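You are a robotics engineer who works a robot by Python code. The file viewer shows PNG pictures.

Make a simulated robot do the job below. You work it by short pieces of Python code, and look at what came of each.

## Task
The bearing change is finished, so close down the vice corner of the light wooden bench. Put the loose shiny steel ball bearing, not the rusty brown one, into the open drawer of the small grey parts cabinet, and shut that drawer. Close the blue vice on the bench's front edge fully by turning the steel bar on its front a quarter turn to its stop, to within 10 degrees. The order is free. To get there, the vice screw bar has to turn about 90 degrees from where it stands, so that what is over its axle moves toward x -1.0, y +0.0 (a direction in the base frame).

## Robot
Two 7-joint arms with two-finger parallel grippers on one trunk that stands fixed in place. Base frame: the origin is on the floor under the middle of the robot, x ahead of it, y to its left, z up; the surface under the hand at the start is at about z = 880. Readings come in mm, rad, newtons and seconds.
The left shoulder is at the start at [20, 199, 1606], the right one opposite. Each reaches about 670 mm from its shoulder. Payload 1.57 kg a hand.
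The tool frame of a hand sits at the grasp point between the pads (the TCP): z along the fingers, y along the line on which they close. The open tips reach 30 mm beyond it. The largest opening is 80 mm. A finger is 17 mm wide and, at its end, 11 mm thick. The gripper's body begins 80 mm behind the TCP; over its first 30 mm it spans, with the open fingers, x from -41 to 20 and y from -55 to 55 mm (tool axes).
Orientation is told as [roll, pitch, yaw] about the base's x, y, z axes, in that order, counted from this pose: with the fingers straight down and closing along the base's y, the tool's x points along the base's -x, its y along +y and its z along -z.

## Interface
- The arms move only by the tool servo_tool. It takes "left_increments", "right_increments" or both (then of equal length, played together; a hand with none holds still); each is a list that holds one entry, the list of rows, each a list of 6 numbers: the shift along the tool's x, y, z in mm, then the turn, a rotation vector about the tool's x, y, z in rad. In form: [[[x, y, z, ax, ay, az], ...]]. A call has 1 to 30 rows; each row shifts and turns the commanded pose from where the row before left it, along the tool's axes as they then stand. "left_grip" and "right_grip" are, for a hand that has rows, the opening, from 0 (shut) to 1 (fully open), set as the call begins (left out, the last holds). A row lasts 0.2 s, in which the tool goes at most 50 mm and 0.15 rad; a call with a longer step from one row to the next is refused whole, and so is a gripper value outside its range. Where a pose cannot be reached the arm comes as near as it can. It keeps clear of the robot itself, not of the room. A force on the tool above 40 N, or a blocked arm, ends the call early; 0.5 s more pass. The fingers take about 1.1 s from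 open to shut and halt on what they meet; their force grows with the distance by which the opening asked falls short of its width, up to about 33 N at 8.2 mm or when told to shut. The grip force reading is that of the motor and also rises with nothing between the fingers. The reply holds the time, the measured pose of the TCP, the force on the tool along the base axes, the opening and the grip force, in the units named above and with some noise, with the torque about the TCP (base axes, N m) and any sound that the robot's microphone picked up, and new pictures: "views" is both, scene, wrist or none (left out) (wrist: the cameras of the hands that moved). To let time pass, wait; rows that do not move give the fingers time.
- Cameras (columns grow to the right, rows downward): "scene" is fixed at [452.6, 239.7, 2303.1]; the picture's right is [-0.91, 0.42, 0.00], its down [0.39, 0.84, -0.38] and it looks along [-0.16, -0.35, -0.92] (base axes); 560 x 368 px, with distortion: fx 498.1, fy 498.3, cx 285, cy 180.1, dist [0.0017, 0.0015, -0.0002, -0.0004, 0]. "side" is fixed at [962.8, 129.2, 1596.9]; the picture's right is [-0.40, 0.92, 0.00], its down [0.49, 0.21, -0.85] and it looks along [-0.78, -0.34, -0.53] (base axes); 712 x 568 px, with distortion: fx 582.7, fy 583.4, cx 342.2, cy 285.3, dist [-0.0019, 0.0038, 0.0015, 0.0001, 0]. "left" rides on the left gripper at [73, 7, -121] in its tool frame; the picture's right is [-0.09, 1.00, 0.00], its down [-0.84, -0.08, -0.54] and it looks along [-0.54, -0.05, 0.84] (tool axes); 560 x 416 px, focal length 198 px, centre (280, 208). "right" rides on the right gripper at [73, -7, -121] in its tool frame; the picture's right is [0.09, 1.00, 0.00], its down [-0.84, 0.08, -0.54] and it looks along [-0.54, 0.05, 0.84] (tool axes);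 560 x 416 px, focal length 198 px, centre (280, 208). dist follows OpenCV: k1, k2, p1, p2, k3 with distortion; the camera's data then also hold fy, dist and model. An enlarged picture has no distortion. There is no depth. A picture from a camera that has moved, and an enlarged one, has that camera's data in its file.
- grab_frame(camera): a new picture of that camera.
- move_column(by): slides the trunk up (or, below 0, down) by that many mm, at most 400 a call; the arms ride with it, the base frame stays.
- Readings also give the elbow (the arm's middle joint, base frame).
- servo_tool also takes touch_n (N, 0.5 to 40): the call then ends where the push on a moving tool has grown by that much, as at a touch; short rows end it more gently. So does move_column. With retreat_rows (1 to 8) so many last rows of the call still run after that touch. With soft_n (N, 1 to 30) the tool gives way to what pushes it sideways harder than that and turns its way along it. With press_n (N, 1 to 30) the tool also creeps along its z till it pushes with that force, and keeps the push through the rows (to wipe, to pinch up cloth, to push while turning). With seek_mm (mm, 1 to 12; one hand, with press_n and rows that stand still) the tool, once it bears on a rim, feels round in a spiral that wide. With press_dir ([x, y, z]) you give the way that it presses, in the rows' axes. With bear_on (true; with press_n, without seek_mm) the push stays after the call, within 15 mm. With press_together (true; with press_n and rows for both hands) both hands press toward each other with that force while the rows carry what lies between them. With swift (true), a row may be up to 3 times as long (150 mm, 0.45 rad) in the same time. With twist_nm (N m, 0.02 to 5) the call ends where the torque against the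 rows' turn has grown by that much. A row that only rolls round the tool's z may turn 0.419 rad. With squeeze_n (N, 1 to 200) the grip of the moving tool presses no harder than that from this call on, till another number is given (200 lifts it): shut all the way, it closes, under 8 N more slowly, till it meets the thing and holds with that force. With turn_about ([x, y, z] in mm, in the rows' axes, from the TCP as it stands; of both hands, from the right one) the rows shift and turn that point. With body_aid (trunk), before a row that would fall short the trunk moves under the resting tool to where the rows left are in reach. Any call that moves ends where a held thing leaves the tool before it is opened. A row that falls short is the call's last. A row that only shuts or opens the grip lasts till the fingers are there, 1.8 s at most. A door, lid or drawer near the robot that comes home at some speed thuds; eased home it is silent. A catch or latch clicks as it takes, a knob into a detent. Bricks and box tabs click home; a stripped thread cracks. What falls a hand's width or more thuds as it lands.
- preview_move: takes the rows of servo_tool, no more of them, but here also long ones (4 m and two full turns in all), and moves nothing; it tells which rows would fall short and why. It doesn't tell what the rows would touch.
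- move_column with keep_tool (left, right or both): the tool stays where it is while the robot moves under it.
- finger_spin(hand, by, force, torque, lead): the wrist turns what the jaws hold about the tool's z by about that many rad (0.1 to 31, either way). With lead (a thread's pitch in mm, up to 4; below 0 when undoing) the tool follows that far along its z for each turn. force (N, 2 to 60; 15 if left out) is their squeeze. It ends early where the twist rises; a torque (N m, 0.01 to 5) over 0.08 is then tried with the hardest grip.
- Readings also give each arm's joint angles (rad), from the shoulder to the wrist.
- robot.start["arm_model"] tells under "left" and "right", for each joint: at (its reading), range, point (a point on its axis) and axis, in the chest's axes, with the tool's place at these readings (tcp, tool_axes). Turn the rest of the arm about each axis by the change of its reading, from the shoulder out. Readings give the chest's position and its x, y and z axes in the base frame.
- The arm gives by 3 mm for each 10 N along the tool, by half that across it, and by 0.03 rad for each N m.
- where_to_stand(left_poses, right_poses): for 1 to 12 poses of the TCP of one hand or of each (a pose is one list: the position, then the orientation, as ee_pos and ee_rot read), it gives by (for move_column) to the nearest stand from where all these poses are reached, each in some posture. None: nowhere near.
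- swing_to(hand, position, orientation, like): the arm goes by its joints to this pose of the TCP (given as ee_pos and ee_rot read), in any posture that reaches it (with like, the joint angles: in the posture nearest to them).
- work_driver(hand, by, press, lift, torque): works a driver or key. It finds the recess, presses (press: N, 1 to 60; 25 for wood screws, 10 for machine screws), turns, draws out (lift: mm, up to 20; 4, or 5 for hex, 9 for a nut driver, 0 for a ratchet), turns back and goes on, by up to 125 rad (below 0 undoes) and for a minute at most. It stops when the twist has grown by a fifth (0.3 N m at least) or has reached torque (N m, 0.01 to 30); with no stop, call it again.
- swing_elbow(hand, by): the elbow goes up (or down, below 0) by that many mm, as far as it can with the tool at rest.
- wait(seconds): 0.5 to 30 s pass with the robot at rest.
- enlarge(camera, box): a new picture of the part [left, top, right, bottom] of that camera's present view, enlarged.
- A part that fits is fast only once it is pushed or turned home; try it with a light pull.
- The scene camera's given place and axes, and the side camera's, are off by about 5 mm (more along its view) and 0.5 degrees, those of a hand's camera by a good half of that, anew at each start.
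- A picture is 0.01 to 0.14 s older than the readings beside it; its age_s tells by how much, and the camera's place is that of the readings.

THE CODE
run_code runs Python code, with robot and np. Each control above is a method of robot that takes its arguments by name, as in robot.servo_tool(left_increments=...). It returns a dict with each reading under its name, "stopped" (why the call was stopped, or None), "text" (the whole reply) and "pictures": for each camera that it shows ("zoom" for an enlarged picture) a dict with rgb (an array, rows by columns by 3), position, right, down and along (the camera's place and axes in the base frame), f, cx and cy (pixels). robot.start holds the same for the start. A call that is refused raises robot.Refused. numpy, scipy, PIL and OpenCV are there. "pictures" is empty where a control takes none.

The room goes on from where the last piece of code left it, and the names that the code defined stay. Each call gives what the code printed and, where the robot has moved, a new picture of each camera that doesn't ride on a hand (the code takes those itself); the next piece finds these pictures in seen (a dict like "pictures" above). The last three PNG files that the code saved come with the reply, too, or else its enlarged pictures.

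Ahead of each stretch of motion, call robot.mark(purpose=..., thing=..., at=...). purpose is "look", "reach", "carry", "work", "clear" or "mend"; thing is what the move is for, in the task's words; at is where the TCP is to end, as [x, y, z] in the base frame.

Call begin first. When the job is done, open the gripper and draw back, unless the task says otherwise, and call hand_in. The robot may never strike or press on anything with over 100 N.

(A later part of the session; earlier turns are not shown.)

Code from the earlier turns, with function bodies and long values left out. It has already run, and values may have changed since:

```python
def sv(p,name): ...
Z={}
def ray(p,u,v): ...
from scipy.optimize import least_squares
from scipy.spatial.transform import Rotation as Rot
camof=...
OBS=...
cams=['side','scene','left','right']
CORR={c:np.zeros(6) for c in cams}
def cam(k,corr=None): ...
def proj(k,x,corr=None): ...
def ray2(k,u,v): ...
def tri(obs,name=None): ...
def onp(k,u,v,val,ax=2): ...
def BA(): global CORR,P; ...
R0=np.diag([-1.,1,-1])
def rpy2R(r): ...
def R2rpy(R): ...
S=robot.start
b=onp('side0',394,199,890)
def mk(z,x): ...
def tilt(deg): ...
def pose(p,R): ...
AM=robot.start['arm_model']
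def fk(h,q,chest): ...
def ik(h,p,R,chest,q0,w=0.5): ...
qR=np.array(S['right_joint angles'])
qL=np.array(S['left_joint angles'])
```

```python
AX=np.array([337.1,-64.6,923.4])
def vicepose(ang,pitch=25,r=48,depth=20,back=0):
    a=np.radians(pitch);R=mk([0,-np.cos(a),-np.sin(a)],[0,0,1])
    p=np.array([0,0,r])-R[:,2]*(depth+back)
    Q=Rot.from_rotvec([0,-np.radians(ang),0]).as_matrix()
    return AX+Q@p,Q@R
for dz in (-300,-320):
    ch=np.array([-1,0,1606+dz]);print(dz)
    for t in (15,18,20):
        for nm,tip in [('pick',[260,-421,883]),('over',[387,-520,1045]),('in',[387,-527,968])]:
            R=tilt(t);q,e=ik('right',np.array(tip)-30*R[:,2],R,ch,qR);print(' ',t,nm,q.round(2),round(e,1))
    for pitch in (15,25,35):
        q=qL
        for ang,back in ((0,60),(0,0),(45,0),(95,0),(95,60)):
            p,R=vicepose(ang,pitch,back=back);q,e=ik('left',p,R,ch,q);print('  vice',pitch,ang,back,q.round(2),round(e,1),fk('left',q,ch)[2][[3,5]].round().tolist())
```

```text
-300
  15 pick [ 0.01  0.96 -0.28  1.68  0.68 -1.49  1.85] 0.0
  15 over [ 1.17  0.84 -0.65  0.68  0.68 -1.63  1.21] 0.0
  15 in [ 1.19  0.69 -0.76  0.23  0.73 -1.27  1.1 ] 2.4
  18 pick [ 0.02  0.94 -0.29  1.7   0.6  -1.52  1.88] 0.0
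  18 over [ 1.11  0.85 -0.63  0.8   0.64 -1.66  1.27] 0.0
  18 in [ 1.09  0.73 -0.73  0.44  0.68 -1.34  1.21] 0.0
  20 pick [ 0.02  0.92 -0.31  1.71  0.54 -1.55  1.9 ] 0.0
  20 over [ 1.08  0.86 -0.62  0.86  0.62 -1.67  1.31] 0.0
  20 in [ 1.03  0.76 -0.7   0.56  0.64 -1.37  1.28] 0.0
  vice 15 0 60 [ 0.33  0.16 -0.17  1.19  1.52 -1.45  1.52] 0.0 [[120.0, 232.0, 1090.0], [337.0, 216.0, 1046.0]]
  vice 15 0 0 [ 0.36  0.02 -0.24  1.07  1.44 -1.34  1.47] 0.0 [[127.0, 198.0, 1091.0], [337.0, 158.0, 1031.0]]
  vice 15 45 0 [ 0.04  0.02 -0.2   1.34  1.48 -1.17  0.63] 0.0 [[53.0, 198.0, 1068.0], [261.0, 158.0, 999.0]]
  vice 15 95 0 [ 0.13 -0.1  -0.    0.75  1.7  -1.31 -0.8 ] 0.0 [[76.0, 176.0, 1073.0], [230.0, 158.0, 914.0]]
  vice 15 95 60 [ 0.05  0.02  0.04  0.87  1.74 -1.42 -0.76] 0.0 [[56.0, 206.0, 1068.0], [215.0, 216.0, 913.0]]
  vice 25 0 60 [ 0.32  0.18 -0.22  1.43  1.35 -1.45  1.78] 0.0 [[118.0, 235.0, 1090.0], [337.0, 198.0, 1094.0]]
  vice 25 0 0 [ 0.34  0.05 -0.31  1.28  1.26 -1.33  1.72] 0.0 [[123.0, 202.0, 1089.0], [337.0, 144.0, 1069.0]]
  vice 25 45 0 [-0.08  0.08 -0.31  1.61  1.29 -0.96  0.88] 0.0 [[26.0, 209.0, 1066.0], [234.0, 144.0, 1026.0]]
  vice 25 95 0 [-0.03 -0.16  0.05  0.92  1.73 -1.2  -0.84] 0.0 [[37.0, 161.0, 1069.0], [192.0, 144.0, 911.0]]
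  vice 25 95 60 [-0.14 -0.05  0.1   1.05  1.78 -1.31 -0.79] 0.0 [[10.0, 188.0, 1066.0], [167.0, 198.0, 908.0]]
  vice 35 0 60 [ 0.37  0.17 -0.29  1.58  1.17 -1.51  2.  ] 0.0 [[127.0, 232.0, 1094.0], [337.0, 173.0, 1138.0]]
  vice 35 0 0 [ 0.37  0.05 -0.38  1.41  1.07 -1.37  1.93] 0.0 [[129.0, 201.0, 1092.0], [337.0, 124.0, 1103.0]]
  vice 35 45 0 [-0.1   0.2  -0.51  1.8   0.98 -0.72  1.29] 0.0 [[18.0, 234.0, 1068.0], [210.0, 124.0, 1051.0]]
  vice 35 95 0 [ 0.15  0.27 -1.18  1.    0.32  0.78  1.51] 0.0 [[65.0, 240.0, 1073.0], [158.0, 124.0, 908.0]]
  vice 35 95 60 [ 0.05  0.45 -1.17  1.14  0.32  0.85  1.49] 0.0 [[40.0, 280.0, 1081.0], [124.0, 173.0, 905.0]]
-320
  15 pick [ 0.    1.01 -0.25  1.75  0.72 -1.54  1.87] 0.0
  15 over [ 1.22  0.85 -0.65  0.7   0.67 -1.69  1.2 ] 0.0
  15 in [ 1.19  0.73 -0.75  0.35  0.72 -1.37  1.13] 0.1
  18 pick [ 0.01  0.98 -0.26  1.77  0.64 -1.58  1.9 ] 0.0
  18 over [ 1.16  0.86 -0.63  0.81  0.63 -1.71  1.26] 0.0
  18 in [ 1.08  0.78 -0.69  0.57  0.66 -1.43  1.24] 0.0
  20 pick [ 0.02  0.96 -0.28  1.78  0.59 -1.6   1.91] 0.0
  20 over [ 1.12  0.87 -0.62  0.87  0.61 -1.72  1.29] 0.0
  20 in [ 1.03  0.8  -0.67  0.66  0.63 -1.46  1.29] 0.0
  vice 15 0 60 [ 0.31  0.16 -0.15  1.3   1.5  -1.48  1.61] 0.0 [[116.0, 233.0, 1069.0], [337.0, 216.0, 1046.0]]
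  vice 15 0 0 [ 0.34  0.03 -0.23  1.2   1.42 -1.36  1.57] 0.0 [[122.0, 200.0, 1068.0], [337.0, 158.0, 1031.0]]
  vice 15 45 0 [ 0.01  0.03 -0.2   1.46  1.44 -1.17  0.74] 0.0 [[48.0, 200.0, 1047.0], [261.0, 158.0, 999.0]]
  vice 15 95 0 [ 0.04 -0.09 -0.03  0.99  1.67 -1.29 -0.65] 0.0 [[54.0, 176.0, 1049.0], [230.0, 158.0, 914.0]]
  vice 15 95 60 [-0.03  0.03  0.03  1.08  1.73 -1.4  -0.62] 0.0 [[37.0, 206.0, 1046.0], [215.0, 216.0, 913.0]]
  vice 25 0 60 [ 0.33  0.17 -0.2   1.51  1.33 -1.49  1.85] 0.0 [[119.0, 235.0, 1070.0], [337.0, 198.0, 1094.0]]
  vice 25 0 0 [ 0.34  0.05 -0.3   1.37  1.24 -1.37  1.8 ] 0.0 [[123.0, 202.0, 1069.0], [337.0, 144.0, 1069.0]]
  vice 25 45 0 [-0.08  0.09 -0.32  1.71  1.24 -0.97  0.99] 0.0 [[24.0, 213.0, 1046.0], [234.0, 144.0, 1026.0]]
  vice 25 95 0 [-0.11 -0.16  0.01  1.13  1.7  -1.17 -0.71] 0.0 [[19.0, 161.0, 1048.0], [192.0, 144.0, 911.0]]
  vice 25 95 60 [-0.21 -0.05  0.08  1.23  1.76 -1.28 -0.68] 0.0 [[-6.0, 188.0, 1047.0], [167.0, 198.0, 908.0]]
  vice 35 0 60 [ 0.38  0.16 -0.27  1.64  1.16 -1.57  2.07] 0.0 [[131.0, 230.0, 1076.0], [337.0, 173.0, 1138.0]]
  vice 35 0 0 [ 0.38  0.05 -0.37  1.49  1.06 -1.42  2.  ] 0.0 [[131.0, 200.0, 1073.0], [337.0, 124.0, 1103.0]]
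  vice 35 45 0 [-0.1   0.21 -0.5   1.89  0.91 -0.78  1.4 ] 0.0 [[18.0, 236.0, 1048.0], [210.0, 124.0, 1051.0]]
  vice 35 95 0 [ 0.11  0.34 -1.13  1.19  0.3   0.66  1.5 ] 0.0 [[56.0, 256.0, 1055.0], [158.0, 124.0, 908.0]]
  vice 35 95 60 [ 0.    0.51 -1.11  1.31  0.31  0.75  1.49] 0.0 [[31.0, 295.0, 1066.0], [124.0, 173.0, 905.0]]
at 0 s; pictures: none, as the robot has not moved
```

```python
last=robot.start
def cur(h): return np.array(last[h+'_ee_pos'],float),rpy2R(last[h+'_ee_rot'])
def rows_from(p,R,poses):
    rows=[]
    for p1,R1 in poses:
        rows.append([float(v) for v in np.r_[R.T@(p1-p),Rot.from_matrix(R.T@R1).as_rotvec()]]);p,R=p1,R1
    return rows
def ease(n):
    t=np.arange(1,n+1)/n;return t*t*(3-2*t)
def line(h,p1,R1,n=None,v=25,w=0.1,ctrl=None):
    p,R=cur(h);p1=np.array(p1,float);rv=Rot.from_matrix(R.T@R1).as_rotvec()
    if n is None: n=int(np.clip(np.ceil(1.5*max(np.linalg.norm(p1-p)/v,np.linalg.norm(rv)/w)),2,30))
    C=[p]+[np.array(c,float) for c in (ctrl or [])]+[p1]
    def bez(s):
        Q=C
        while len(Q)>1: Q=[a+(b-a)*s for a,b in zip(Q,Q[1:])]
        return Q[0]
    return rows_from(p,R,[(bez(s),R@Rot.from_rotvec(rv*s).as_matrix()) for s in ease(n)])
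def show(h):
    print('t',last['t'],'stopped',last['stopped'],{k[len(h)+1:]:last[k] for k in last if k.startswith(h+'_')},'chest',last['chest position'])
    for ln in last['text'].split('\n'):
        if 'sound' in ln or 'heard' in ln: print(ln)
def go(h,rows,grip=None,**kw):
    global last
    a={h+'_increments':[rows]}
    if grip is not None: a[h+'_grip']=grip
    last=robot.servo_tool(**a,**kw);show(h);return last
def zoom(n,c,b):
    Z[n]=robot.enlarge(camera=c,box=[int(x) for x in b])['pictures']['zoom'];camof[n]=c;sv(Z[n],n+'.png')
def frame(n,c):
    Z[n]=robot.grab_frame(camera=c)['pictures'][c];camof[n]=c;sv(Z[n],n+'.png')
RG=tilt(18)
pre=np.array([260,-421,883.5])-RG[:,2]*(30+45)
robot.mark(purpose='reach',thing='shiny steel ball bearing',at=[float(v) for v in pre])
last=robot.move_column(by=-320);print(last['text'])
rows=line('right',pre,RG,w=0.14)
pv=robot.preview_move(right_increments=[rows]);print(len(rows),pv['text'])
```

```text
t: 4.5
left_ee_pos: [239.3, -27.2, 1001.5]
left_ee_rot: [-0.001, 0.001, -0.003]
left_contact_force: [-0.5, 0.3, 0.4]
left_moment: [-0.03, 0.0, 0.0]
left_grip_width: 80.0
left_gripper_force: 0.0
left_joint angles: [0.833, 0.01, -1.187, 1.815, 0.864, -2.009, 1.489]
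left_elbow: [206.7, 177.5, 1132.8]
right_ee_pos: [268.5, -343.8, 983.9]
right_ee_rot: [0.0, -0.002, -0.001]
right_contact_force: [0.4, 0.0, 0.0]
right_moment: [-0.02, 0.0, 0.03]
right_grip_width: 79.9
right_gripper_force: 0.0
right_joint angles: [0.262, 1.293, -0.464, 1.951, 1.25, -1.499, 0.492]
right_elbow: [62.9, -425.5, 1217.2]
trunk travel left (down, up): [-661.0, 579.0]
chest position: [-0.7, 0.5, 1286.7]
chest axes: [[1.0, 0.0, 0.0], [0.0, 1.0, 0.0], [0.0, 0.0, 1.0]]
18 every row is in reach
at 5 s; pictures: scene, side
```

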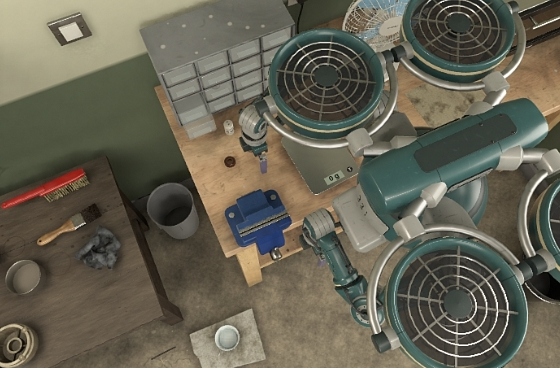

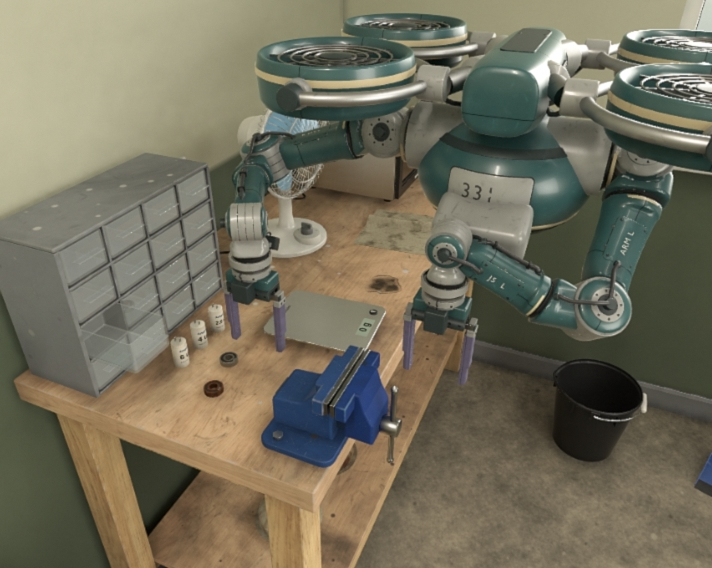

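```python
frame('left1','left');frame('right1','right')
u,v=proj('right1',P['shiny']);zoom('r1z','right',[u-50,v-35,u+70,v+65])
go('right',rows,grip=0.72)
frame('right2','right')
u,v=proj('right2',P['shiny']);print(u,v);zoom('r2z','right',[u-60,v-40,u+60,v+50])
for k in ('r1z','r2z'): print(k,proj(k,P['shiny']),proj(k,P['rusty']))
```

```text
t 8.6 stopped None {'ee_pos': [259.7, -399.9, 956.5], 'ee_rot': [-0.001, -0.313, -1.571], 'contact_force': [0.3, 0.1, 0.6], 'moment': [-0.03, 0.0, -0.03], 'grip_width': 58.0, 'gripper_force': 0.0, 'joint angles': [0.113, 1.176, -0.401, 1.936, 0.829, -1.623, 2.07], 'elbow': [56.7, -413.5, 1188.7]} chest [-0.7, 0.5, 1286.7]
280.6923900427224 170.89191342442413
r1z [239.10147081 147.00335237] [325.7048343  407.66482046]
r2z [283.20077636 188.95696942] [672.18373419 150.73702464]
at 9 s; pictures: scene, side, r1z.png, right2.png, r2z.png
```

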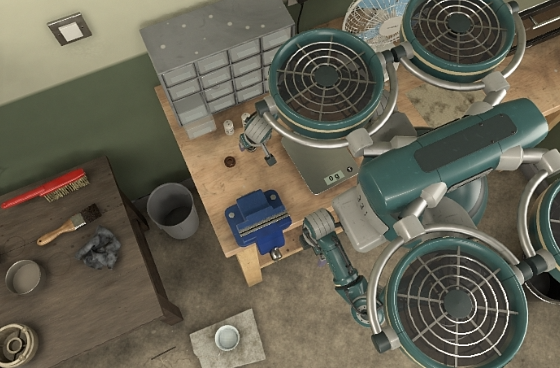

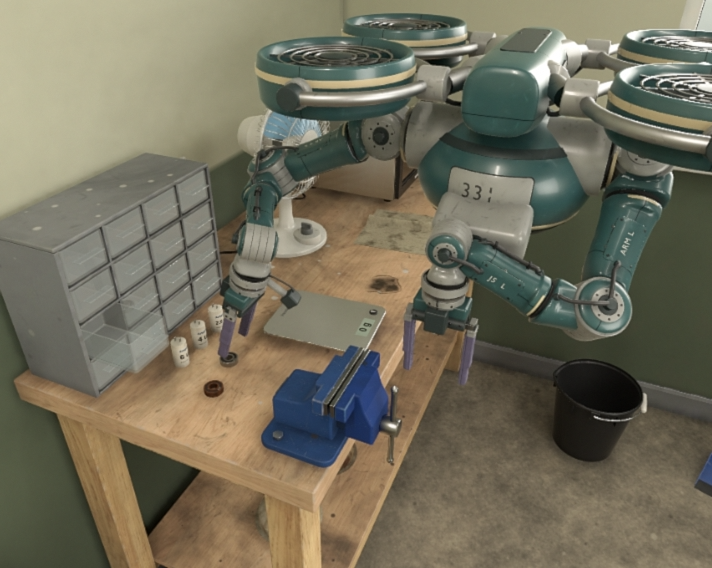

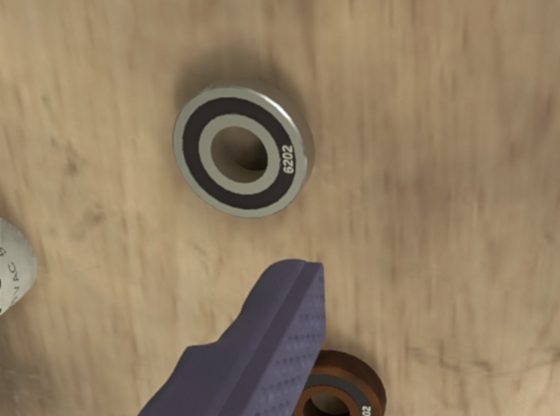

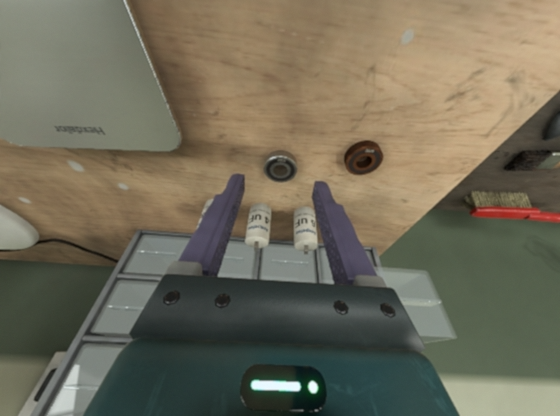

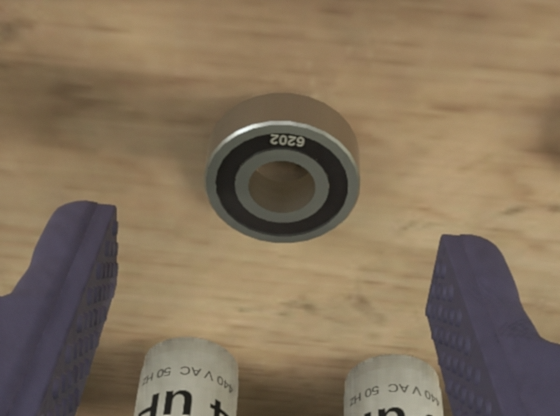

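```python
OBS['shiny']+=[('r1z',239,154.5),('r2z',282,187.5)]
OBS['rusty']+=[('right2',365,159.5)]
OBS['spot2']+=[('right2',407.5,37)]
BA()
p,R=cur('right')
for t in ([8.5,29,30],[-8.5,29,30],[8.5,-29,30],[-8.5,-29,30]): print(t,proj('r2z',p+R@t).round(1),proj('r2z',p+R@t,{'right':np.zeros(6)}).round(1))
zz=P['shiny'][2]
print(np.linalg.norm(onp('r2z',205,180,zz)-onp('r2z',361,182,zz)))
zoom('r2d','right',[360,235,480,355])
zoom('s2','side',[170,270,300,400])
for t in ([8.5,29,30],[-8.5,29,30],[8.5,-29,30],[-8.5,-29,30],[8.5,40,30],[-8.5,40,30]): print(t,proj('s2',p+R@t).round(1))
```

```text
side [-0.6 -0.2 -5.1] [-0.14 -0.32  0.19]
scene [-0.1 -0.2  6.4] [-0.63  0.15  0.18]
left [1.7 0.  2.5] [ 0.04  0.18 -0.02]
right [ 1.  -1.  -5.3] [-0.06 -0.09 -0.07]
shiny [ 261.2 -419.4  890.1] [0.5 0.9 2.5] [0.1, 0.6, 1.9, 0.6, 1.1, 0.2]
rusty [ 341.1 -399.5  889.7] [0.8 1.  2.6] [1.6, 0.5, 0.8, 0.9, 2.2]
spot1 [  70.2 -476.1  878.7] [2.2 2.1 3.7] [0.4, 0.5]
spot2 [ 334.2 -308.6  878.4] [0.8 0.8 2.5] [0.4, 0.3, 0.6, 1.1, 1.0]
boltfar [ 404.3 -233.1  901.7] [1.  1.  2.6] [0.3, 0.4, 0.7]
boltnear [ 270.1 -232.8  901.2] [0.9 0.9 3. ] [0.4, 0.1, 0.4]
ballT [337.3 -63.2 999.7] [1.  1.  2.4] [0.8, 2.1, 0.7, 0.6]
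ballB [337.7 -64.2 847.3] [1.2 1.1 3. ] [0.3, 1.4, 0.7]
hubend [337.6 -52.6 925.5] [1.5 1.4 3.1] [0.8, 5.2, 2.4]
fjf [ 408.5 -148.  1003. ] [1.  0.9 2.3] [1.0, 1.5, 0.2, 2.0]
fjn [ 266.5 -148.2 1002. ] [0.8 0.8 2.4] [0.8, 1.7, 1.2, 0.5]
mjf [ 408.6 -130.7 1004.3] [1.  0.9 2.3] [0.6, 0.5, 1.6, 0.6]
mjn [ 266.6 -130.6 1002.4] [0.8 0.8 2.4] [0.7, 1.3, 0.4, 1.4]
dTFN [ 344.6 -480.7 1022.7] [1.  1.3 2.6] [1.1, 3.2, 1.1]
dTFF [ 429.7 -479.6 1023.9] [1.4 1.9 2.8] [0.5, 1.0, 0.4]
dBFF [ 429.8 -481.   962.5] [1.4 2.  3.1] [1.7, 2.3, 1.2]
dBFN [ 344.4 -480.8  962.5] [1.  1.4 2.8] [1.0, 3.4, 0.9, 1.3]
hN [ 359.4 -463.1  997.6] [1.  1.3 2.7] [0.5, 0.9, 0.2]
hF [ 414.6 -463.   997.5] [1.6 2.1 3.2] [0.8, 1.1]
dTBF [ 431.5 -579.4 1025.5] [1.7 2.6 3.3] [0.5, 0.7]
dTBN [ 344.  -580.8 1022.8] [1.1 1.7 2.9] [2.2, 3.2, 2.8]
cabBC [ 440.  -577.5  882.2] [1.1 1.5 2.9] [0.4, 0.7, 0.5]
cap6 [ 301.4 -500.3  931. ] [0.9 1.3 2.7] [1.6, 2.0, 0.7, 1.2]
cabTC [ 438.4 -578.2 1176.6] [2.  2.6 2.7] [0.6, 1.2]
[8.5, 29, 30] [434.  249.1] [443.3 240.4]
[-8.5, 29, 30] [418.  328.3] [426.4 322.6]
[8.5, -29, 30] [116.6 222.1] [115.5 212.7]
[-8.5, -29, 30] [117.1 303.9] [116.1 297.7]
34.37818412972219
[8.5, 29, 30] [320.9 366.5]
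[-8.5, 29, 30] [286.6 347. ]
[8.5, -29, 30] [395.  288.6]
[-8.5, -29, 30] [361.9 270. ]
[8.5, 40, 30] [306.2 382. ]
[-8.5, 40, 30] [271.6 362.3]
at 9 s; pictures: r2d.png, s2.png
```

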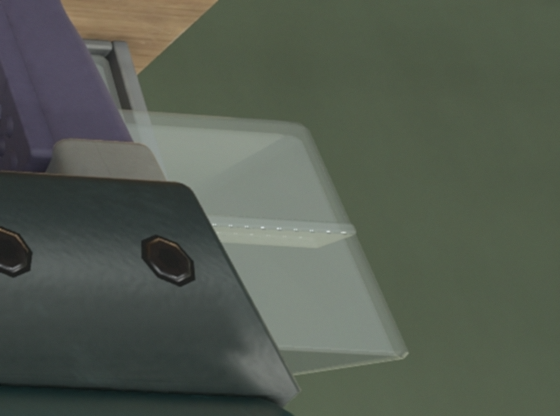

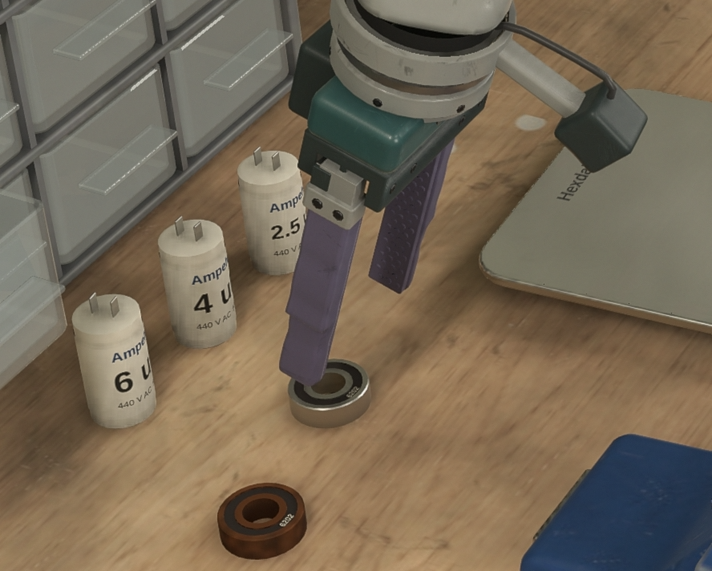

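```python
pS=np.array(S['right_ee_pos']);RS=rpy2R(S['right_ee_rot']);pL=np.array(S['left_ee_pos']);RL=rpy2R(S['left_ee_rot'])
p2,R2=cur('right')
frm={k:None for k in camof}
frm.update(g='R0',h='R0',k='R0',right0='R0',i='L0',j='L0',left0='L0',right1='R1',r1z='R1',left1='L1',right2='R2',r2z='R2',r2d='R2')
# (picture, hand frame, world point by reading, u, v)
TIP=[('r2z','R2',p2+R2@[8.5,28.9,30],441,235),('r2z','R2',p2+R2@[-8.5,28.9,30],426,314),('r2z','R2',p2+R2@[8.5,-28.9,30],117,206),('r2z','R2',p2+R2@[-8.5,-28.9,30],116.5,290),
('s2','R2',p2+R2@[8.5,-28.9,30],401,294),('s2','R2',p2+R2@[-8.5,-28.9,30],369,275),
('m','R0',pS+RS@[-8.5,-40,30],275,491),('m','R0',pS+RS@[8.5,-40,30],292,482),('m','R0',pS+RS@[-8.5,40,30],408,514),
('n','L0',pL+RL@[-8.5,40,30],207,464),('n','L0',pL+RL@[-8.5,-40,30],76,442)]
OBS['dTFF']+=[('r2d',409,355)];OBS['hF']+=[('r2d',356,232)]
FR={}
def cam(k,corr=None,fr=None):
    p=Z[k];c=(corr or CORR)[camof[k]];fr=FR if fr is None else fr
    Rm=np.array([p['right'],p['down'],p['along']]).T
    o,Rm=np.array(p['position'])+Rm@c[:3],Rm@Rot.from_rotvec(c[3:]).as_matrix()
    f=fr.get(frm.get(k))
    if f is not None: o=o+f[:3];Rm=Rot.from_rotvec(f[3:]).as_matrix()@Rm
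    return o,Rm
def proj(k,x,corr=None,fr=None):
    p=Z[k];o,Rm=cam(k,corr,fr);d=(np.array(x)-o)@Rm
    return np.stack([p['cx']+p['f']*d[...,0]/d[...,2],p['cy']+p.get('fy',p['f'])*d[...,1]/d[...,2]],-1)
def BA(only=None):
    global CORR,P,FR
    names=list(OBS);fs=sorted({v for v in frm.values() if v});nf=len(fs);o=24+6*nf
    x0=np.concatenate([np.concatenate([CORR[c] for c in cams]),np.zeros(6*nf)]+[tri(OBS[n]) for n in names])
    sig={c:np.array([3.5,3.5,6,.007,.007,.007])*(1 if c in('side','scene') else .55) for c in cams}
    def unp(x): return {c:x[6*i:6*i+6] for i,c in enumerate(cams)},{f:x[24+6*i:30+6*i] for i,f in enumerate(fs)}
    def res(x):
        corr,fr=unp(x)
        r=[corr[c]/sig[c] for c in cams]+[fr[f]/[1.2,1.2,1.2,.002,.002,.002] for f in fs]
        for j,n in enumerate(names):
            X=x[o+3*j:o+3+3*j]
            for k,u,v in OBS[n]: r.append((proj(k,X,corr,fr)-[u,v])/(1.5 if n[0] not in 'dh' else 3))
        for k,f,X,u,v in TIP:
            r.append(((proj(k,X,corr,{}) if frm.get(k)==f else proj(k,X+fr[f][:3],corr,fr))-[u,v])/2)
        return np.concatenate(r)
    s=least_squares(res,x0,loss='soft_l1',f_scale=2,x_scale='jac',max_nfev=15)
    CORR,FR=unp(s.x);P={n:s.x[o+3*j:o+3+3*j] for j,n in enumerate(names)}
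    C=np.sqrt(np.diag(np.linalg.inv(s.jac.T@s.jac)))
    for c in cams: print(c,CORR[c][:3].round(1),np.degrees(CORR[c][3:]).round(2))
    for f in fs: print(f,FR[f][:3].round(1),np.degrees(FR[f][3:]).round(2))
    for j,n in enumerate(names):
        if only is None or n in only: print(n,P[n].round(1),C[o+3*j:o+3+3*j].round(1),[round(float(np.linalg.norm(proj(k,P[n])-[u,v])),1) for k,u,v in OBS[n]])
BA()
zz=P['shiny'][2]-1
print(np.linalg.norm(onp('r2z',205,180,zz)-onp('r2z',361,182,zz)))
```

```text
side [-2.7 -0.7 -3.9] [-0.06 -0.32  0.04]
scene [-0.5 -1.3 10.1] [-0.61  0.11  0.11]
left [-0.2  0.7  2. ] [ 0.    0.1  -0.05]
right [ 0.1  1.8 -3.4] [ 0.07  0.   -0.11]
L0 [ 0.8  0.3 -1.4] [ 0.01 -0.    0.03]
L1 [ 0. -0. -0.] [ 0. -0.  0.]
R0 [-0.7 -0.5  0.7] [-0.05  0.05  0.04]
R1 [-1.4 -0.8 -0.1] [-0.03  0.05 -0.02]
R2 [1.1 1.9 0.8] [-0.04 -0.04  0.03]
shiny [ 262.  -420.   892.3] [1.  1.2 1.6] [0.4, 0.3, 1.7, 0.4, 0.6, 0.1]
rusty [ 341.7 -400.3  892. ] [1.1 1.3 1.7] [1.6, 0.4, 0.7, 0.8, 2.4]
spot1 [  72.1 -476.8  881.8] [2.3 2.2 2.8] [0.4, 0.6]
spot2 [ 334.7 -309.7  880.8] [1.1 1.1 1.6] [0.4, 0.2, 0.5, 1.1, 0.9]
boltfar [ 404.4 -234.3  903.9] [1.3 1.2 1.7] [0.2, 0.5, 0.8]
boltnear [ 270.8 -234.2  903.4] [1.1 1.1 2.3] [0.3, 0.1, 0.2]
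ballT [ 337.5  -65.2 1001.9] [1.2 1.1 1.4] [0.7, 2.2, 0.8, 0.5]
ballB [337.9 -66.  850.4] [1.4 1.2 2. ] [0.7, 1.5, 0.2]
hubend [337.8 -54.6 928.1] [1.6 1.5 2.3] [1.0, 5.2, 1.9]
fjf [ 408.5 -149.7 1004.9] [1.2 1.  1.3] [0.9, 1.6, 0.3, 1.9]
fjn [ 267.1 -149.9 1004.3] [1.  1.  1.4] [1.0, 1.8, 1.7, 0.2]
mjf [ 408.6 -132.5 1006.1] [1.2 1.  1.4] [0.5, 0.4, 1.4, 0.5]
mjn [ 267.2 -132.4 1004.7] [1.1 1.  1.4] [0.8, 1.3, 0.8, 1.9]
dTFN [ 345.7 -481.1 1024.6] [1.2 1.4 1.7] [0.9, 3.3, 1.4]
dTFF [ 429.1 -482.2 1022.7] [1.3 1.4 1.3] [2.8, 2.4, 3.0, 1.1]
dBFF [ 430.2 -481.8  964. ] [1.6 2.  2.3] [1.7, 2.5, 1.2]
dBFN [ 345.3 -481.2  964.5] [1.2 1.5 1.8] [1.2, 3.4, 0.7, 1.4]
hN [ 360.3 -463.6  999.5] [1.2 1.4 1.7] [0.3, 1.0, 0.6]
hF [ 414.4 -464.8  998.1] [1.3 1.4 1.4] [1.0, 1.8, 0.9]
dTBF [ 432.1 -580.1 1026.6] [1.8 2.5 2.5] [0.7, 1.0]
dTBN [ 345.4 -580.8 1024.7] [1.3 1.7 1.9] [2.3, 2.3, 2.8]
cabBC [ 440.7 -577.6  884.1] [1.3 1.6 1.8] [0.5, 1.2, 0.6]
cap6 [ 302.4 -500.8  933.1] [1.1 1.4 1.6] [1.5, 2.0, 0.8, 1.0]
cabTC [ 440.1 -578.1 1177.9] [2.  2.4 1.9] [0.4, 0.9]
34.467472284567116
at 9 s; pictures: none, as the robot has not moved
```

```python
g=np.array([260.8,-422.3,884.2])-30*RG[:,2]
robot.mark(purpose='reach',thing='shiny steel ball bearing',at=[float(v) for v in g])
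go('right',line('right',g,RG,n=8),touch_n=4)
if last['stopped'] is None:
    go('right',[[0]*6],grip=0,squeeze_n=22)
pg,Rg=cur('right')
zoom('r3z','right',[220,145,340,235]);zoom('s3','side',[180,300,280,390]);frm['r3z']='R3'
```

```text
t 11.0 stopped None {'ee_pos': [259.6, -411.3, 909.9], 'ee_rot': [-0.001, -0.313, -1.571], 'contact_force': [0.0, 0.0, 1.0], 'moment': [-0.03, -0.04, 0.02], 'grip_width': 58.0, 'gripper_force': 0.3, 'joint angles': [0.096, 1.096, -0.454, 1.768, 0.738, -1.491, 2.002], 'elbow': [54.7, -404.5, 1170.9]} chest [-0.6, 0.5, 1286.7]
t 12.6 stopped None {'ee_pos': [259.5, -411.4, 909.9], 'ee_rot': [-0.001, -0.313, -1.571], 'contact_force': [0.8, -0.1, 0.0], 'mean force': [0.0, 0.04, 0.21], 'moment': [-0.01, -0.03, 0.01], 'grip_width': 33.8, 'gripper_force': 18.9, 'joint angles': [0.094, 1.096, -0.452, 1.768, 0.738, -1.491, 2.002], 'elbow': [55.1, -408.6, 1172.5]} chest [-0.7, 0.5, 1286.7]
at 13 s; pictures: scene, side, r3z.png, s3.png
```

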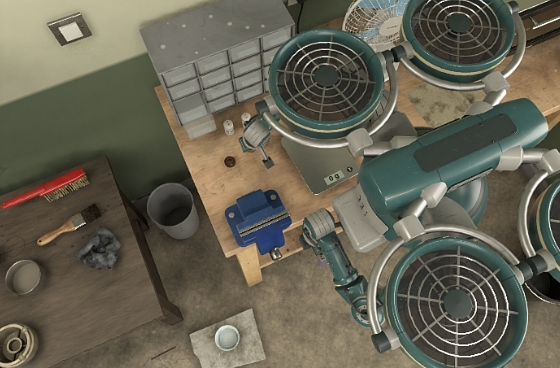

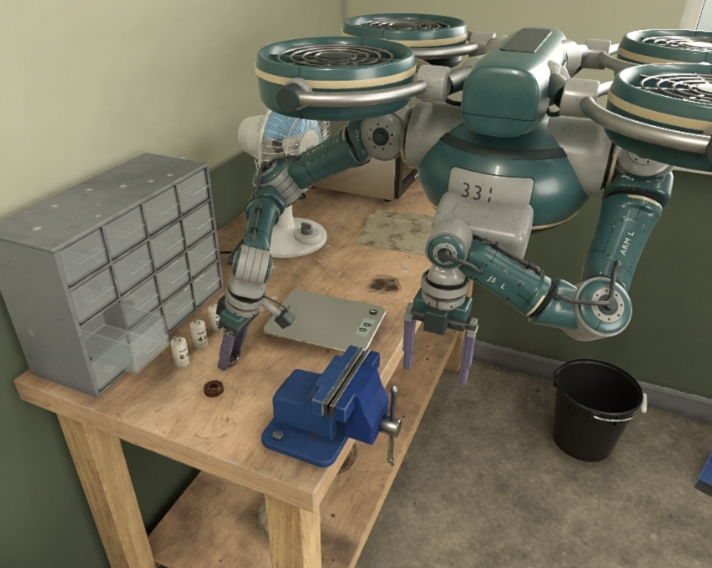

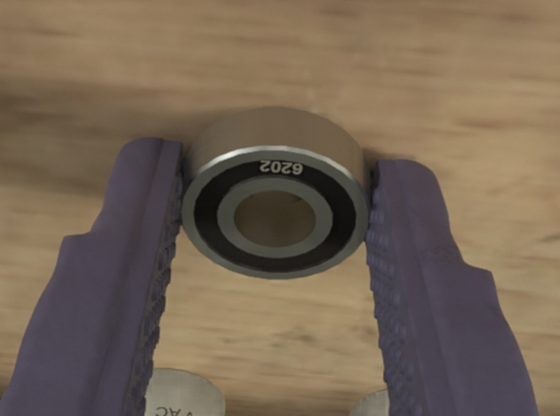

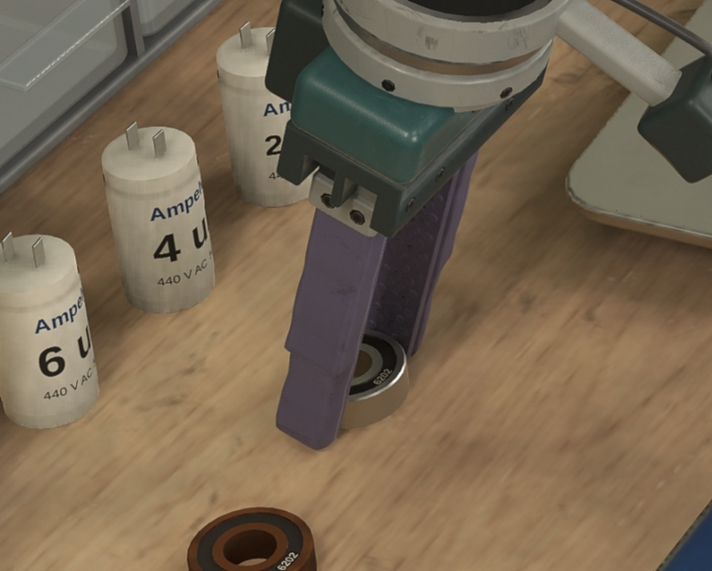

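```python
over=np.array([387.3,-513,1070.])
rows=line('right',over,RG,n=18,ctrl=[[260,-402,1040],[285,-405,1110],[387,-495,1110]])
p,R=cur('right')
for r_ in rows:
    p=p+R@r_[:3];R=R@Rot.from_rotvec(r_[3:]).as_matrix();print((p+30*R[:,2]).round(),end=' ')
pv=robot.preview_move(right_increments=[rows]);print(pv['text'])
if 'every row is in reach' in pv['text']:
    robot.mark(purpose='carry',thing='shiny steel ball bearing',at=[387.3,-517,996])
    go('right',rows)
    frame('right4','right');zoom('r4z','right',[190,110,370,270]);zoom('s4','side',[70,230,230,390]);frm['r4z']=frm['right4']='R4'
```

```text
[ 259. -420.  886.] [ 260. -419.  899.] [ 261. -418.  918.] [ 262. -418.  941.] [ 266. -418.  966.] [ 272. -420.  992.] [ 282. -425. 1015.] [ 294. -432. 1034.] [ 309. -443. 1049.] [ 326. -456. 1059.] [ 342. -470. 1064.] [ 357. -485. 1065.] [ 370. -497. 1062.] [ 379. -508. 1058.] [ 384. -515. 1052.] [ 387. -519. 1047.] [ 387. -522. 1043.] [ 387. -522. 1041.] every row is in reach
t 16.7 stopped None {'ee_pos': [388.1, -512.6, 1071.0], 'ee_rot': [-0.001, -0.313, -1.571], 'contact_force': [0.0, -0.5, -0.7], 'moment': [-0.01, -0.02, -0.02], 'grip_width': 33.8, 'gripper_force': 18.6, 'joint angles': [1.187, 0.878, -0.716, 0.787, 0.695, -1.681, 1.272], 'elbow': [181.9, -371.8, 1241.8]} chest [-0.2, 0.1, 1285.7]
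at 17 s; pictures: scene, side, right4.png, r4z.png, s4.png
```

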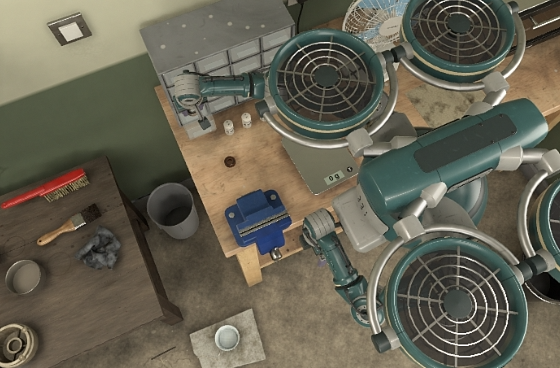

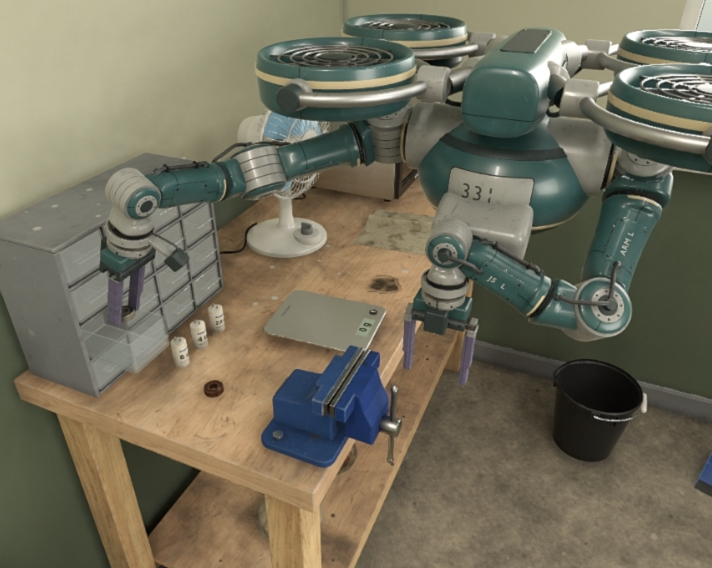

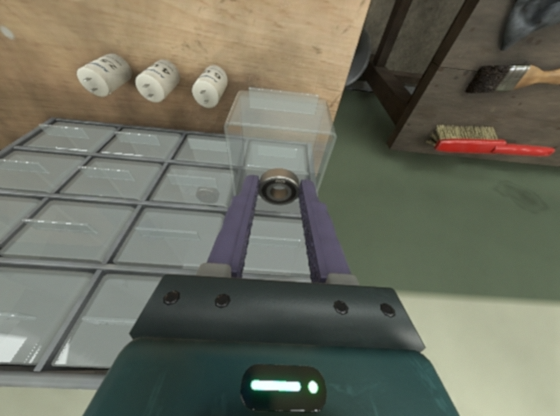

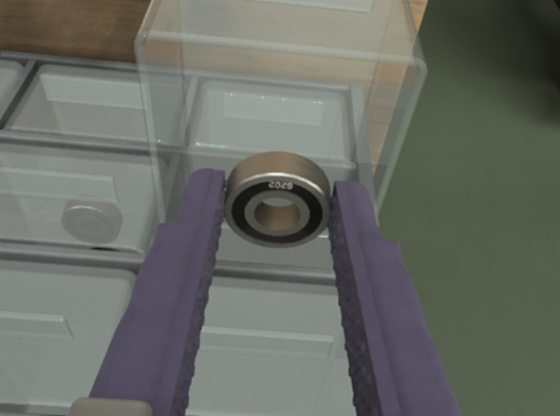

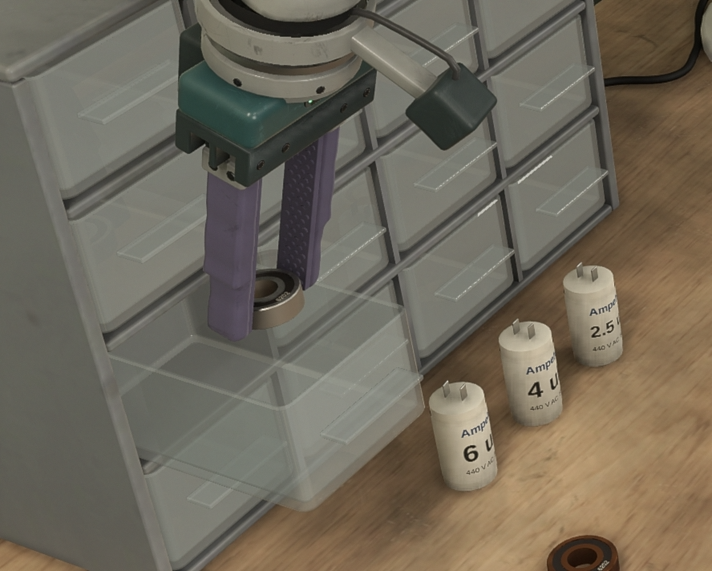

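```python
for uv in ((136,42),(427,70),(150,34),(412,58),(377,215),(157,200)): print(uv,onp('r4z',*uv,1024).round(1))
p,R=cur('right')
print('bearing',onp('r4z',277.5,213,891.5+p[2]-pg[2]).round(1))
print(onp('r3z',275,218,891.5))
tgt=np.array([387.8,-516,990.])
print(robot.preview_move(right_increments=[line('right',tgt,R,n=10)])['text'])
```

```text
(136, 42) [ 342.4 -486.4 1024. ]
(427, 70) [ 429.9 -486.  1024. ]
(150, 34) [ 346.8 -483.4 1024. ]
(412, 58) [ 424.3 -482.7 1024. ]
(377, 215) [ 429.6 -549.9 1024. ]
(157, 200) [ 342.3 -552.  1024. ]
bearing [ 388.6 -523.9 1052.6]
[ 260.52674797 -422.65564981  891.5       ]
every row is in reach
at 17 s; pictures: scene, side
```

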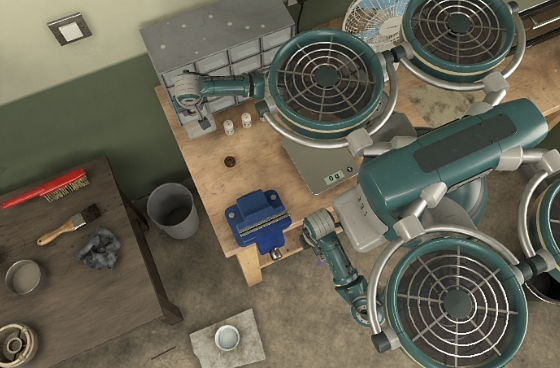

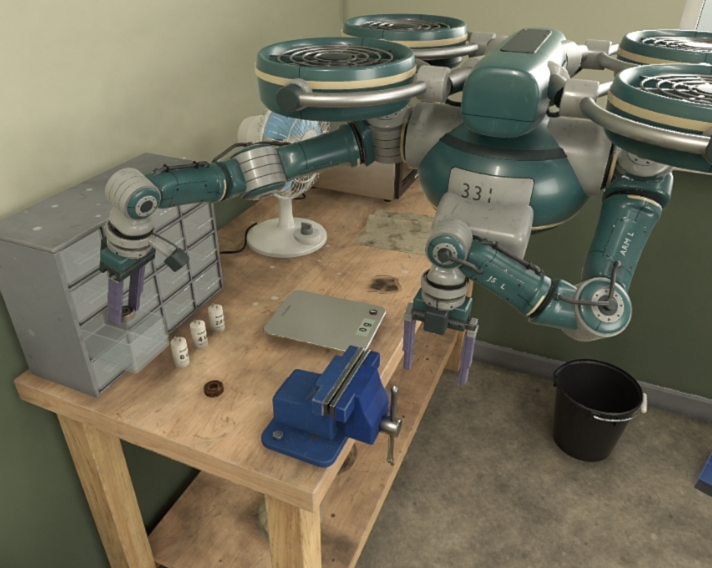

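```python
p,R=cur('right')
robot.mark(purpose='carry',thing='shiny steel ball bearing',at=[386,-516,994])
zs=list(np.linspace(p[2],1003,15)[1:])+[1000,998,996.5,995,993.5,992,990.5,989]
poses=[(np.array([p[0]+(386-p[0])*min(1,(i+1)/4),p[1]+(-516-p[1])*min(1,(i+1)/8),z]),R) for i,z in enumerate(zs)]
go('right',rows_from(p,R,poses),touch_n=2.5)
zoom('r5z','right',[190,110,370,270]);zoom('s5','side',[70,270,200,390]);frm['r5z']='R5'
```

```text
t 21.1 stopped stopped in row 20 (right hand): the force on the tool changed by as much as was asked; the commanded pose now lies on the row's line, as far along as the tool got {'ee_pos': [386.4, -515.7, 995.6], 'ee_rot': [-0.001, -0.313, -1.571], 'contact_force': [0.2, 0.0, -0.3], 'moment': [0.02, -0.03, 0.0], 'grip_width': 33.8, 'gripper_force': 18.8, 'joint angles': [1.056, 0.803, -0.702, 0.621, 0.684, -1.45, 1.264], 'elbow': [183.5, -356.7, 1216.6]} chest [-0.2, 0.1, 1285.7]
at 21 s; pictures: scene, side, r5z.png, s5.png
```

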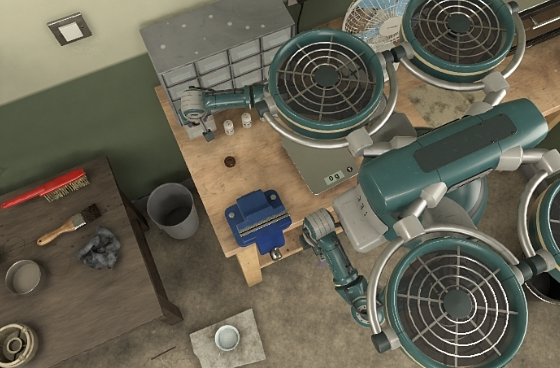

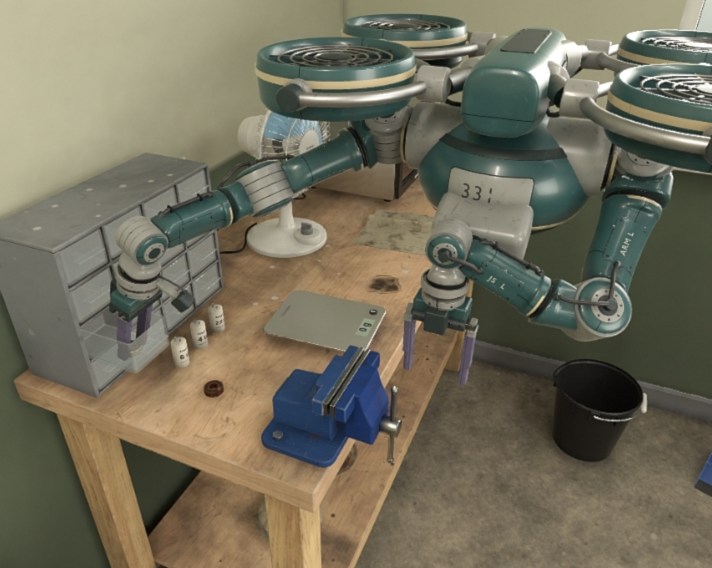

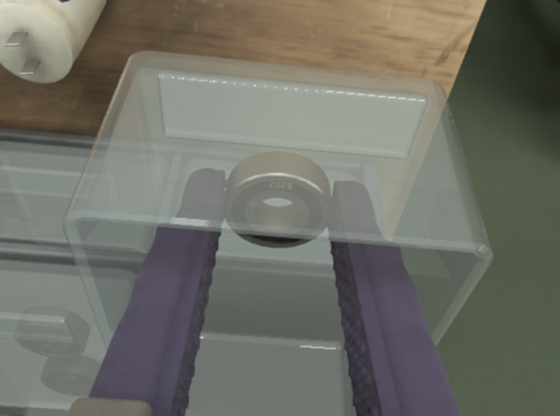

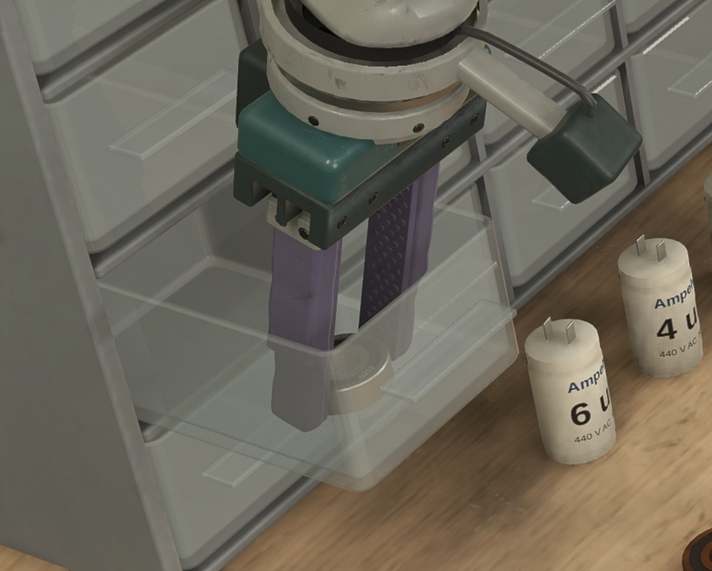

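```python
OBS['hN']+=[('r5z',158,72)];OBS['hF']+=[('r5z',428,98)]
OBS['dTFN']+=[('r5z',66,219),('r4z',138,37)];OBS['dTFF']+=[('r5z',491,253),('r4z',425,63)]
BA(['hN','hF','dTFN','dTFF','dBFF','dTBN','dTBF','cabBC','ballT','ballB','hubend'])
print(onp('r5z',280,232,1023.5),onp('r4z',280,45,1023.5));tri([('r5z',280,232),('r4z',280,45)],'front rim')
from scipy.interpolate import CubicSpline
CC=np.array([-8.5,0,30])
p,R=cur('right');c0=p+R@CC
W=np.array([c0,[386.4,-529,1005],[386.4,-521,1038],[386.4,-497,1052],[386.4,-472,1042],[386.4,-468,1016.5]])
s=np.r_[0,np.cumsum(np.linalg.norm(np.diff(W,axis=0),axis=1))];s/=s[-1]
sp=CubicSpline(s,W,bc_type='natural')
poses=[]
for t in ease(14):
    th=np.interp(t,[0,s[2]*0.8,1],[17.95,18,40]);Rt=tilt(th);c=sp(t);poses.append((c-Rt@CC,Rt));print(c.round(),(c+17*Rt[:,0]).round(),round(th))
rows=rows_from(p,R,poses)
Rt=tilt(40)
print(robot.preview_move(right_increments=[rows_from(p,R,poses+[(np.array([386.4,y,1016.5])-Rt@CC,Rt) for y in (-500,-530,-560,-588)])])['text'])
```

```text
side [-3.1 -0.8 -3.4] [-0.03 -0.3   0.12]
scene [-0.4 -1.3  9.8] [-0.58  0.12  0.18]
left [-0.3  0.7  1.7] [-0.    0.05 -0.04]
right [ 0.3  1.7 -3.6] [ 0.04 -0.06 -0.07]
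L0 [ 0.8  0.2 -1.3] [ 0.01 -0.    0.02]
L1 [-0. -0. -0.] [-0. -0.  0.]
R0 [-1.2 -0.7  1.1] [-0.06  0.06  0.02]
R1 [-1.6 -1.3 -0.1] [-0.04  0.05 -0.03]
R2 [0.6 1.4 1.5] [-0.05 -0.05  0.02]
R3 [-0.  0.  0.] [-0. -0.  0.]
R4 [ 0.3  0.7 -0.8] [ 0.02 -0.01 -0.  ]
R5 [ 0.7  0.3 -0.2] [ 0.01 -0.    0.01]
ballT [ 337.3  -65.8 1002.2] [1.1 1.  1.4] [0.7, 2.2, 0.8, 0.5]
ballB [337.7 -66.7 850.7] [1.3 1.1 1.9] [0.6, 1.4, 0.2]
hubend [337.6 -55.2 928.4] [1.6 1.4 2.3] [1.0, 5.2, 2.0]
dTFN [ 344.7 -481.9 1025.3] [0.9 1.1 1.3] [1.4, 2.9, 2.5, 0.9, 2.8]
dTFF [ 428.5 -482.9 1023.7] [0.9 1.1 1.2] [2.5, 2.3, 2.8, 1.7, 1.2, 1.1]
dBFF [ 429.5 -482.4  964.8] [1.4 1.9 2.3] [1.7, 2.4, 1.2]
hN [ 359.5 -464.2 1000.3] [0.9 1.1 1.6] [1.0, 0.7, 0.9, 0.7]
hF [ 413.8 -465.3  998.9] [0.9 1.1 1.2] [0.9, 1.7, 0.9, 0.1]
dTBF [ 431.3 -580.7 1027.4] [1.6 2.4 2.5] [0.7, 0.9]
dTBN [ 344.5 -581.4 1025.4] [1.1 1.5 1.8] [2.3, 2.4, 2.9]
cabBC [ 439.9 -578.3  884.9] [1.  1.3 1.7] [0.5, 1.1, 0.6]
[ 385.68559757 -482.3586138  1023.5       ] [ 385.17119673 -481.75515213 1023.5       ]
front rim [ 385.4 -481.1 1024.6] [0.2, 0.2]
[ 386. -533.  972.] [ 386. -517.  967.] 18
[ 386. -532.  978.] [ 386. -516.  973.] 18
[ 386. -531.  987.] [ 386. -515.  982.] 18
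[ 386. -530.  999.] [ 386. -513.  994.] 18
[ 386. -528. 1013.] [ 386. -512. 1008.] 18
[ 386. -525. 1029.] [ 386. -509. 1023.] 19
[ 386. -518. 1042.] [ 386. -502. 1036.] 23
[ 386. -504. 1051.] [ 386. -488. 1043.] 26
[ 386. -487. 1051.] [ 386. -473. 1043.] 30
[ 386. -474. 1045.] [ 386. -460. 1036.] 33
[ 386. -469. 1035.] [ 386. -455. 1025.] 36
[ 386. -468. 1026.] [ 386. -454. 1015.] 38
[ 386. -468. 1019.] [ 386. -455. 1008.] 39
[ 386. -468. 1016.] [ 386. -455. 1006.] 40
every row is in reach
at 21 s; pictures: scene, side
```

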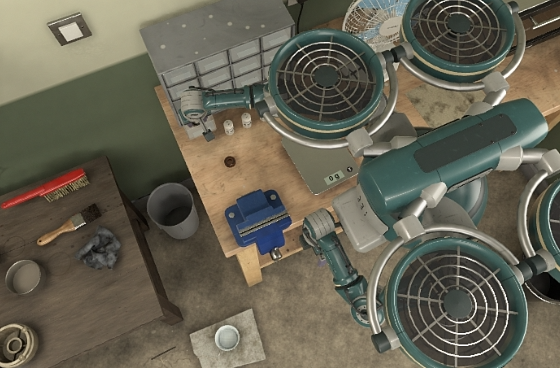

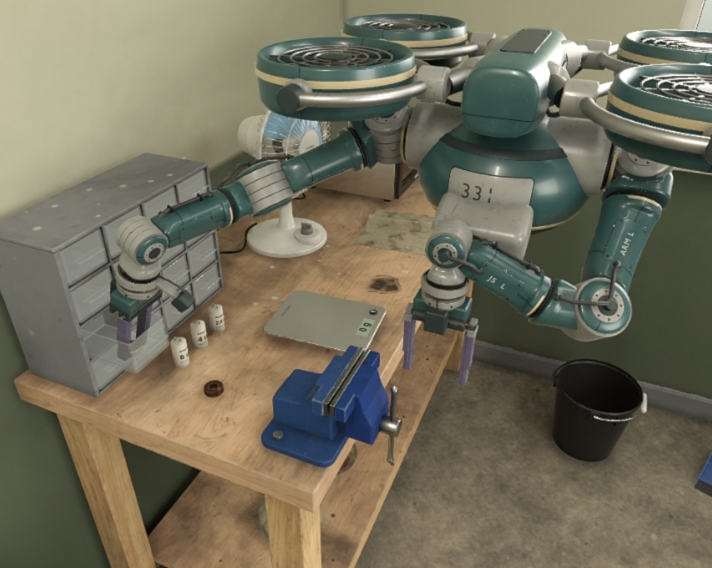

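```python
robot.mark(purpose='clear',thing='shiny steel ball bearing',at=[float(v) for v in p])
go('right',[[0]*6],grip=0.525)
if last['right_grip_width']>39:
    robot.mark(purpose='reach',thing='open drawer of the parts cabinet',at=[float(v) for v in poses[-1][0]])
    go('right',rows)
zoom('r6z','right',[190,110,370,270]);zoom('s6','side',[70,270,220,390]);frm['r6z']='R6'
```

```text
t 21.9 stopped None {'ee_pos': [386.4, -515.7, 995.6], 'ee_rot': [-0.001, -0.313, -1.571], 'contact_force': [-0.5, -0.3, -0.5], 'mean force': [0.08, 0.11, -0.09], 'moment': [0.0, 0.01, -0.02], 'grip_width': 42.2, 'gripper_force': 0.1, 'joint angles': [1.056, 0.803, -0.702, 0.621, 0.684, -1.449, 1.264], 'elbow': [183.5, -356.7, 1216.6]} chest [-0.2, 0.1, 1285.7]
t 25.2 stopped None {'ee_pos': [385.9, -442.4, 1033.7], 'ee_rot': [-0.002, -0.705, -1.566], 'contact_force': [0.9, 0.0, -0.1], 'moment': [-0.03, -0.01, -0.05], 'grip_width': 42.2, 'gripper_force': 0.1, 'joint angles': [0.892, 0.815, -0.836, 1.349, 0.401, -1.857, 1.78], 'elbow': [168.0, -360.4, 1185.3]} chest [-0.2, 0.1, 1285.7]
at 25 s; pictures: scene, side, r6z.png, s6.png
```

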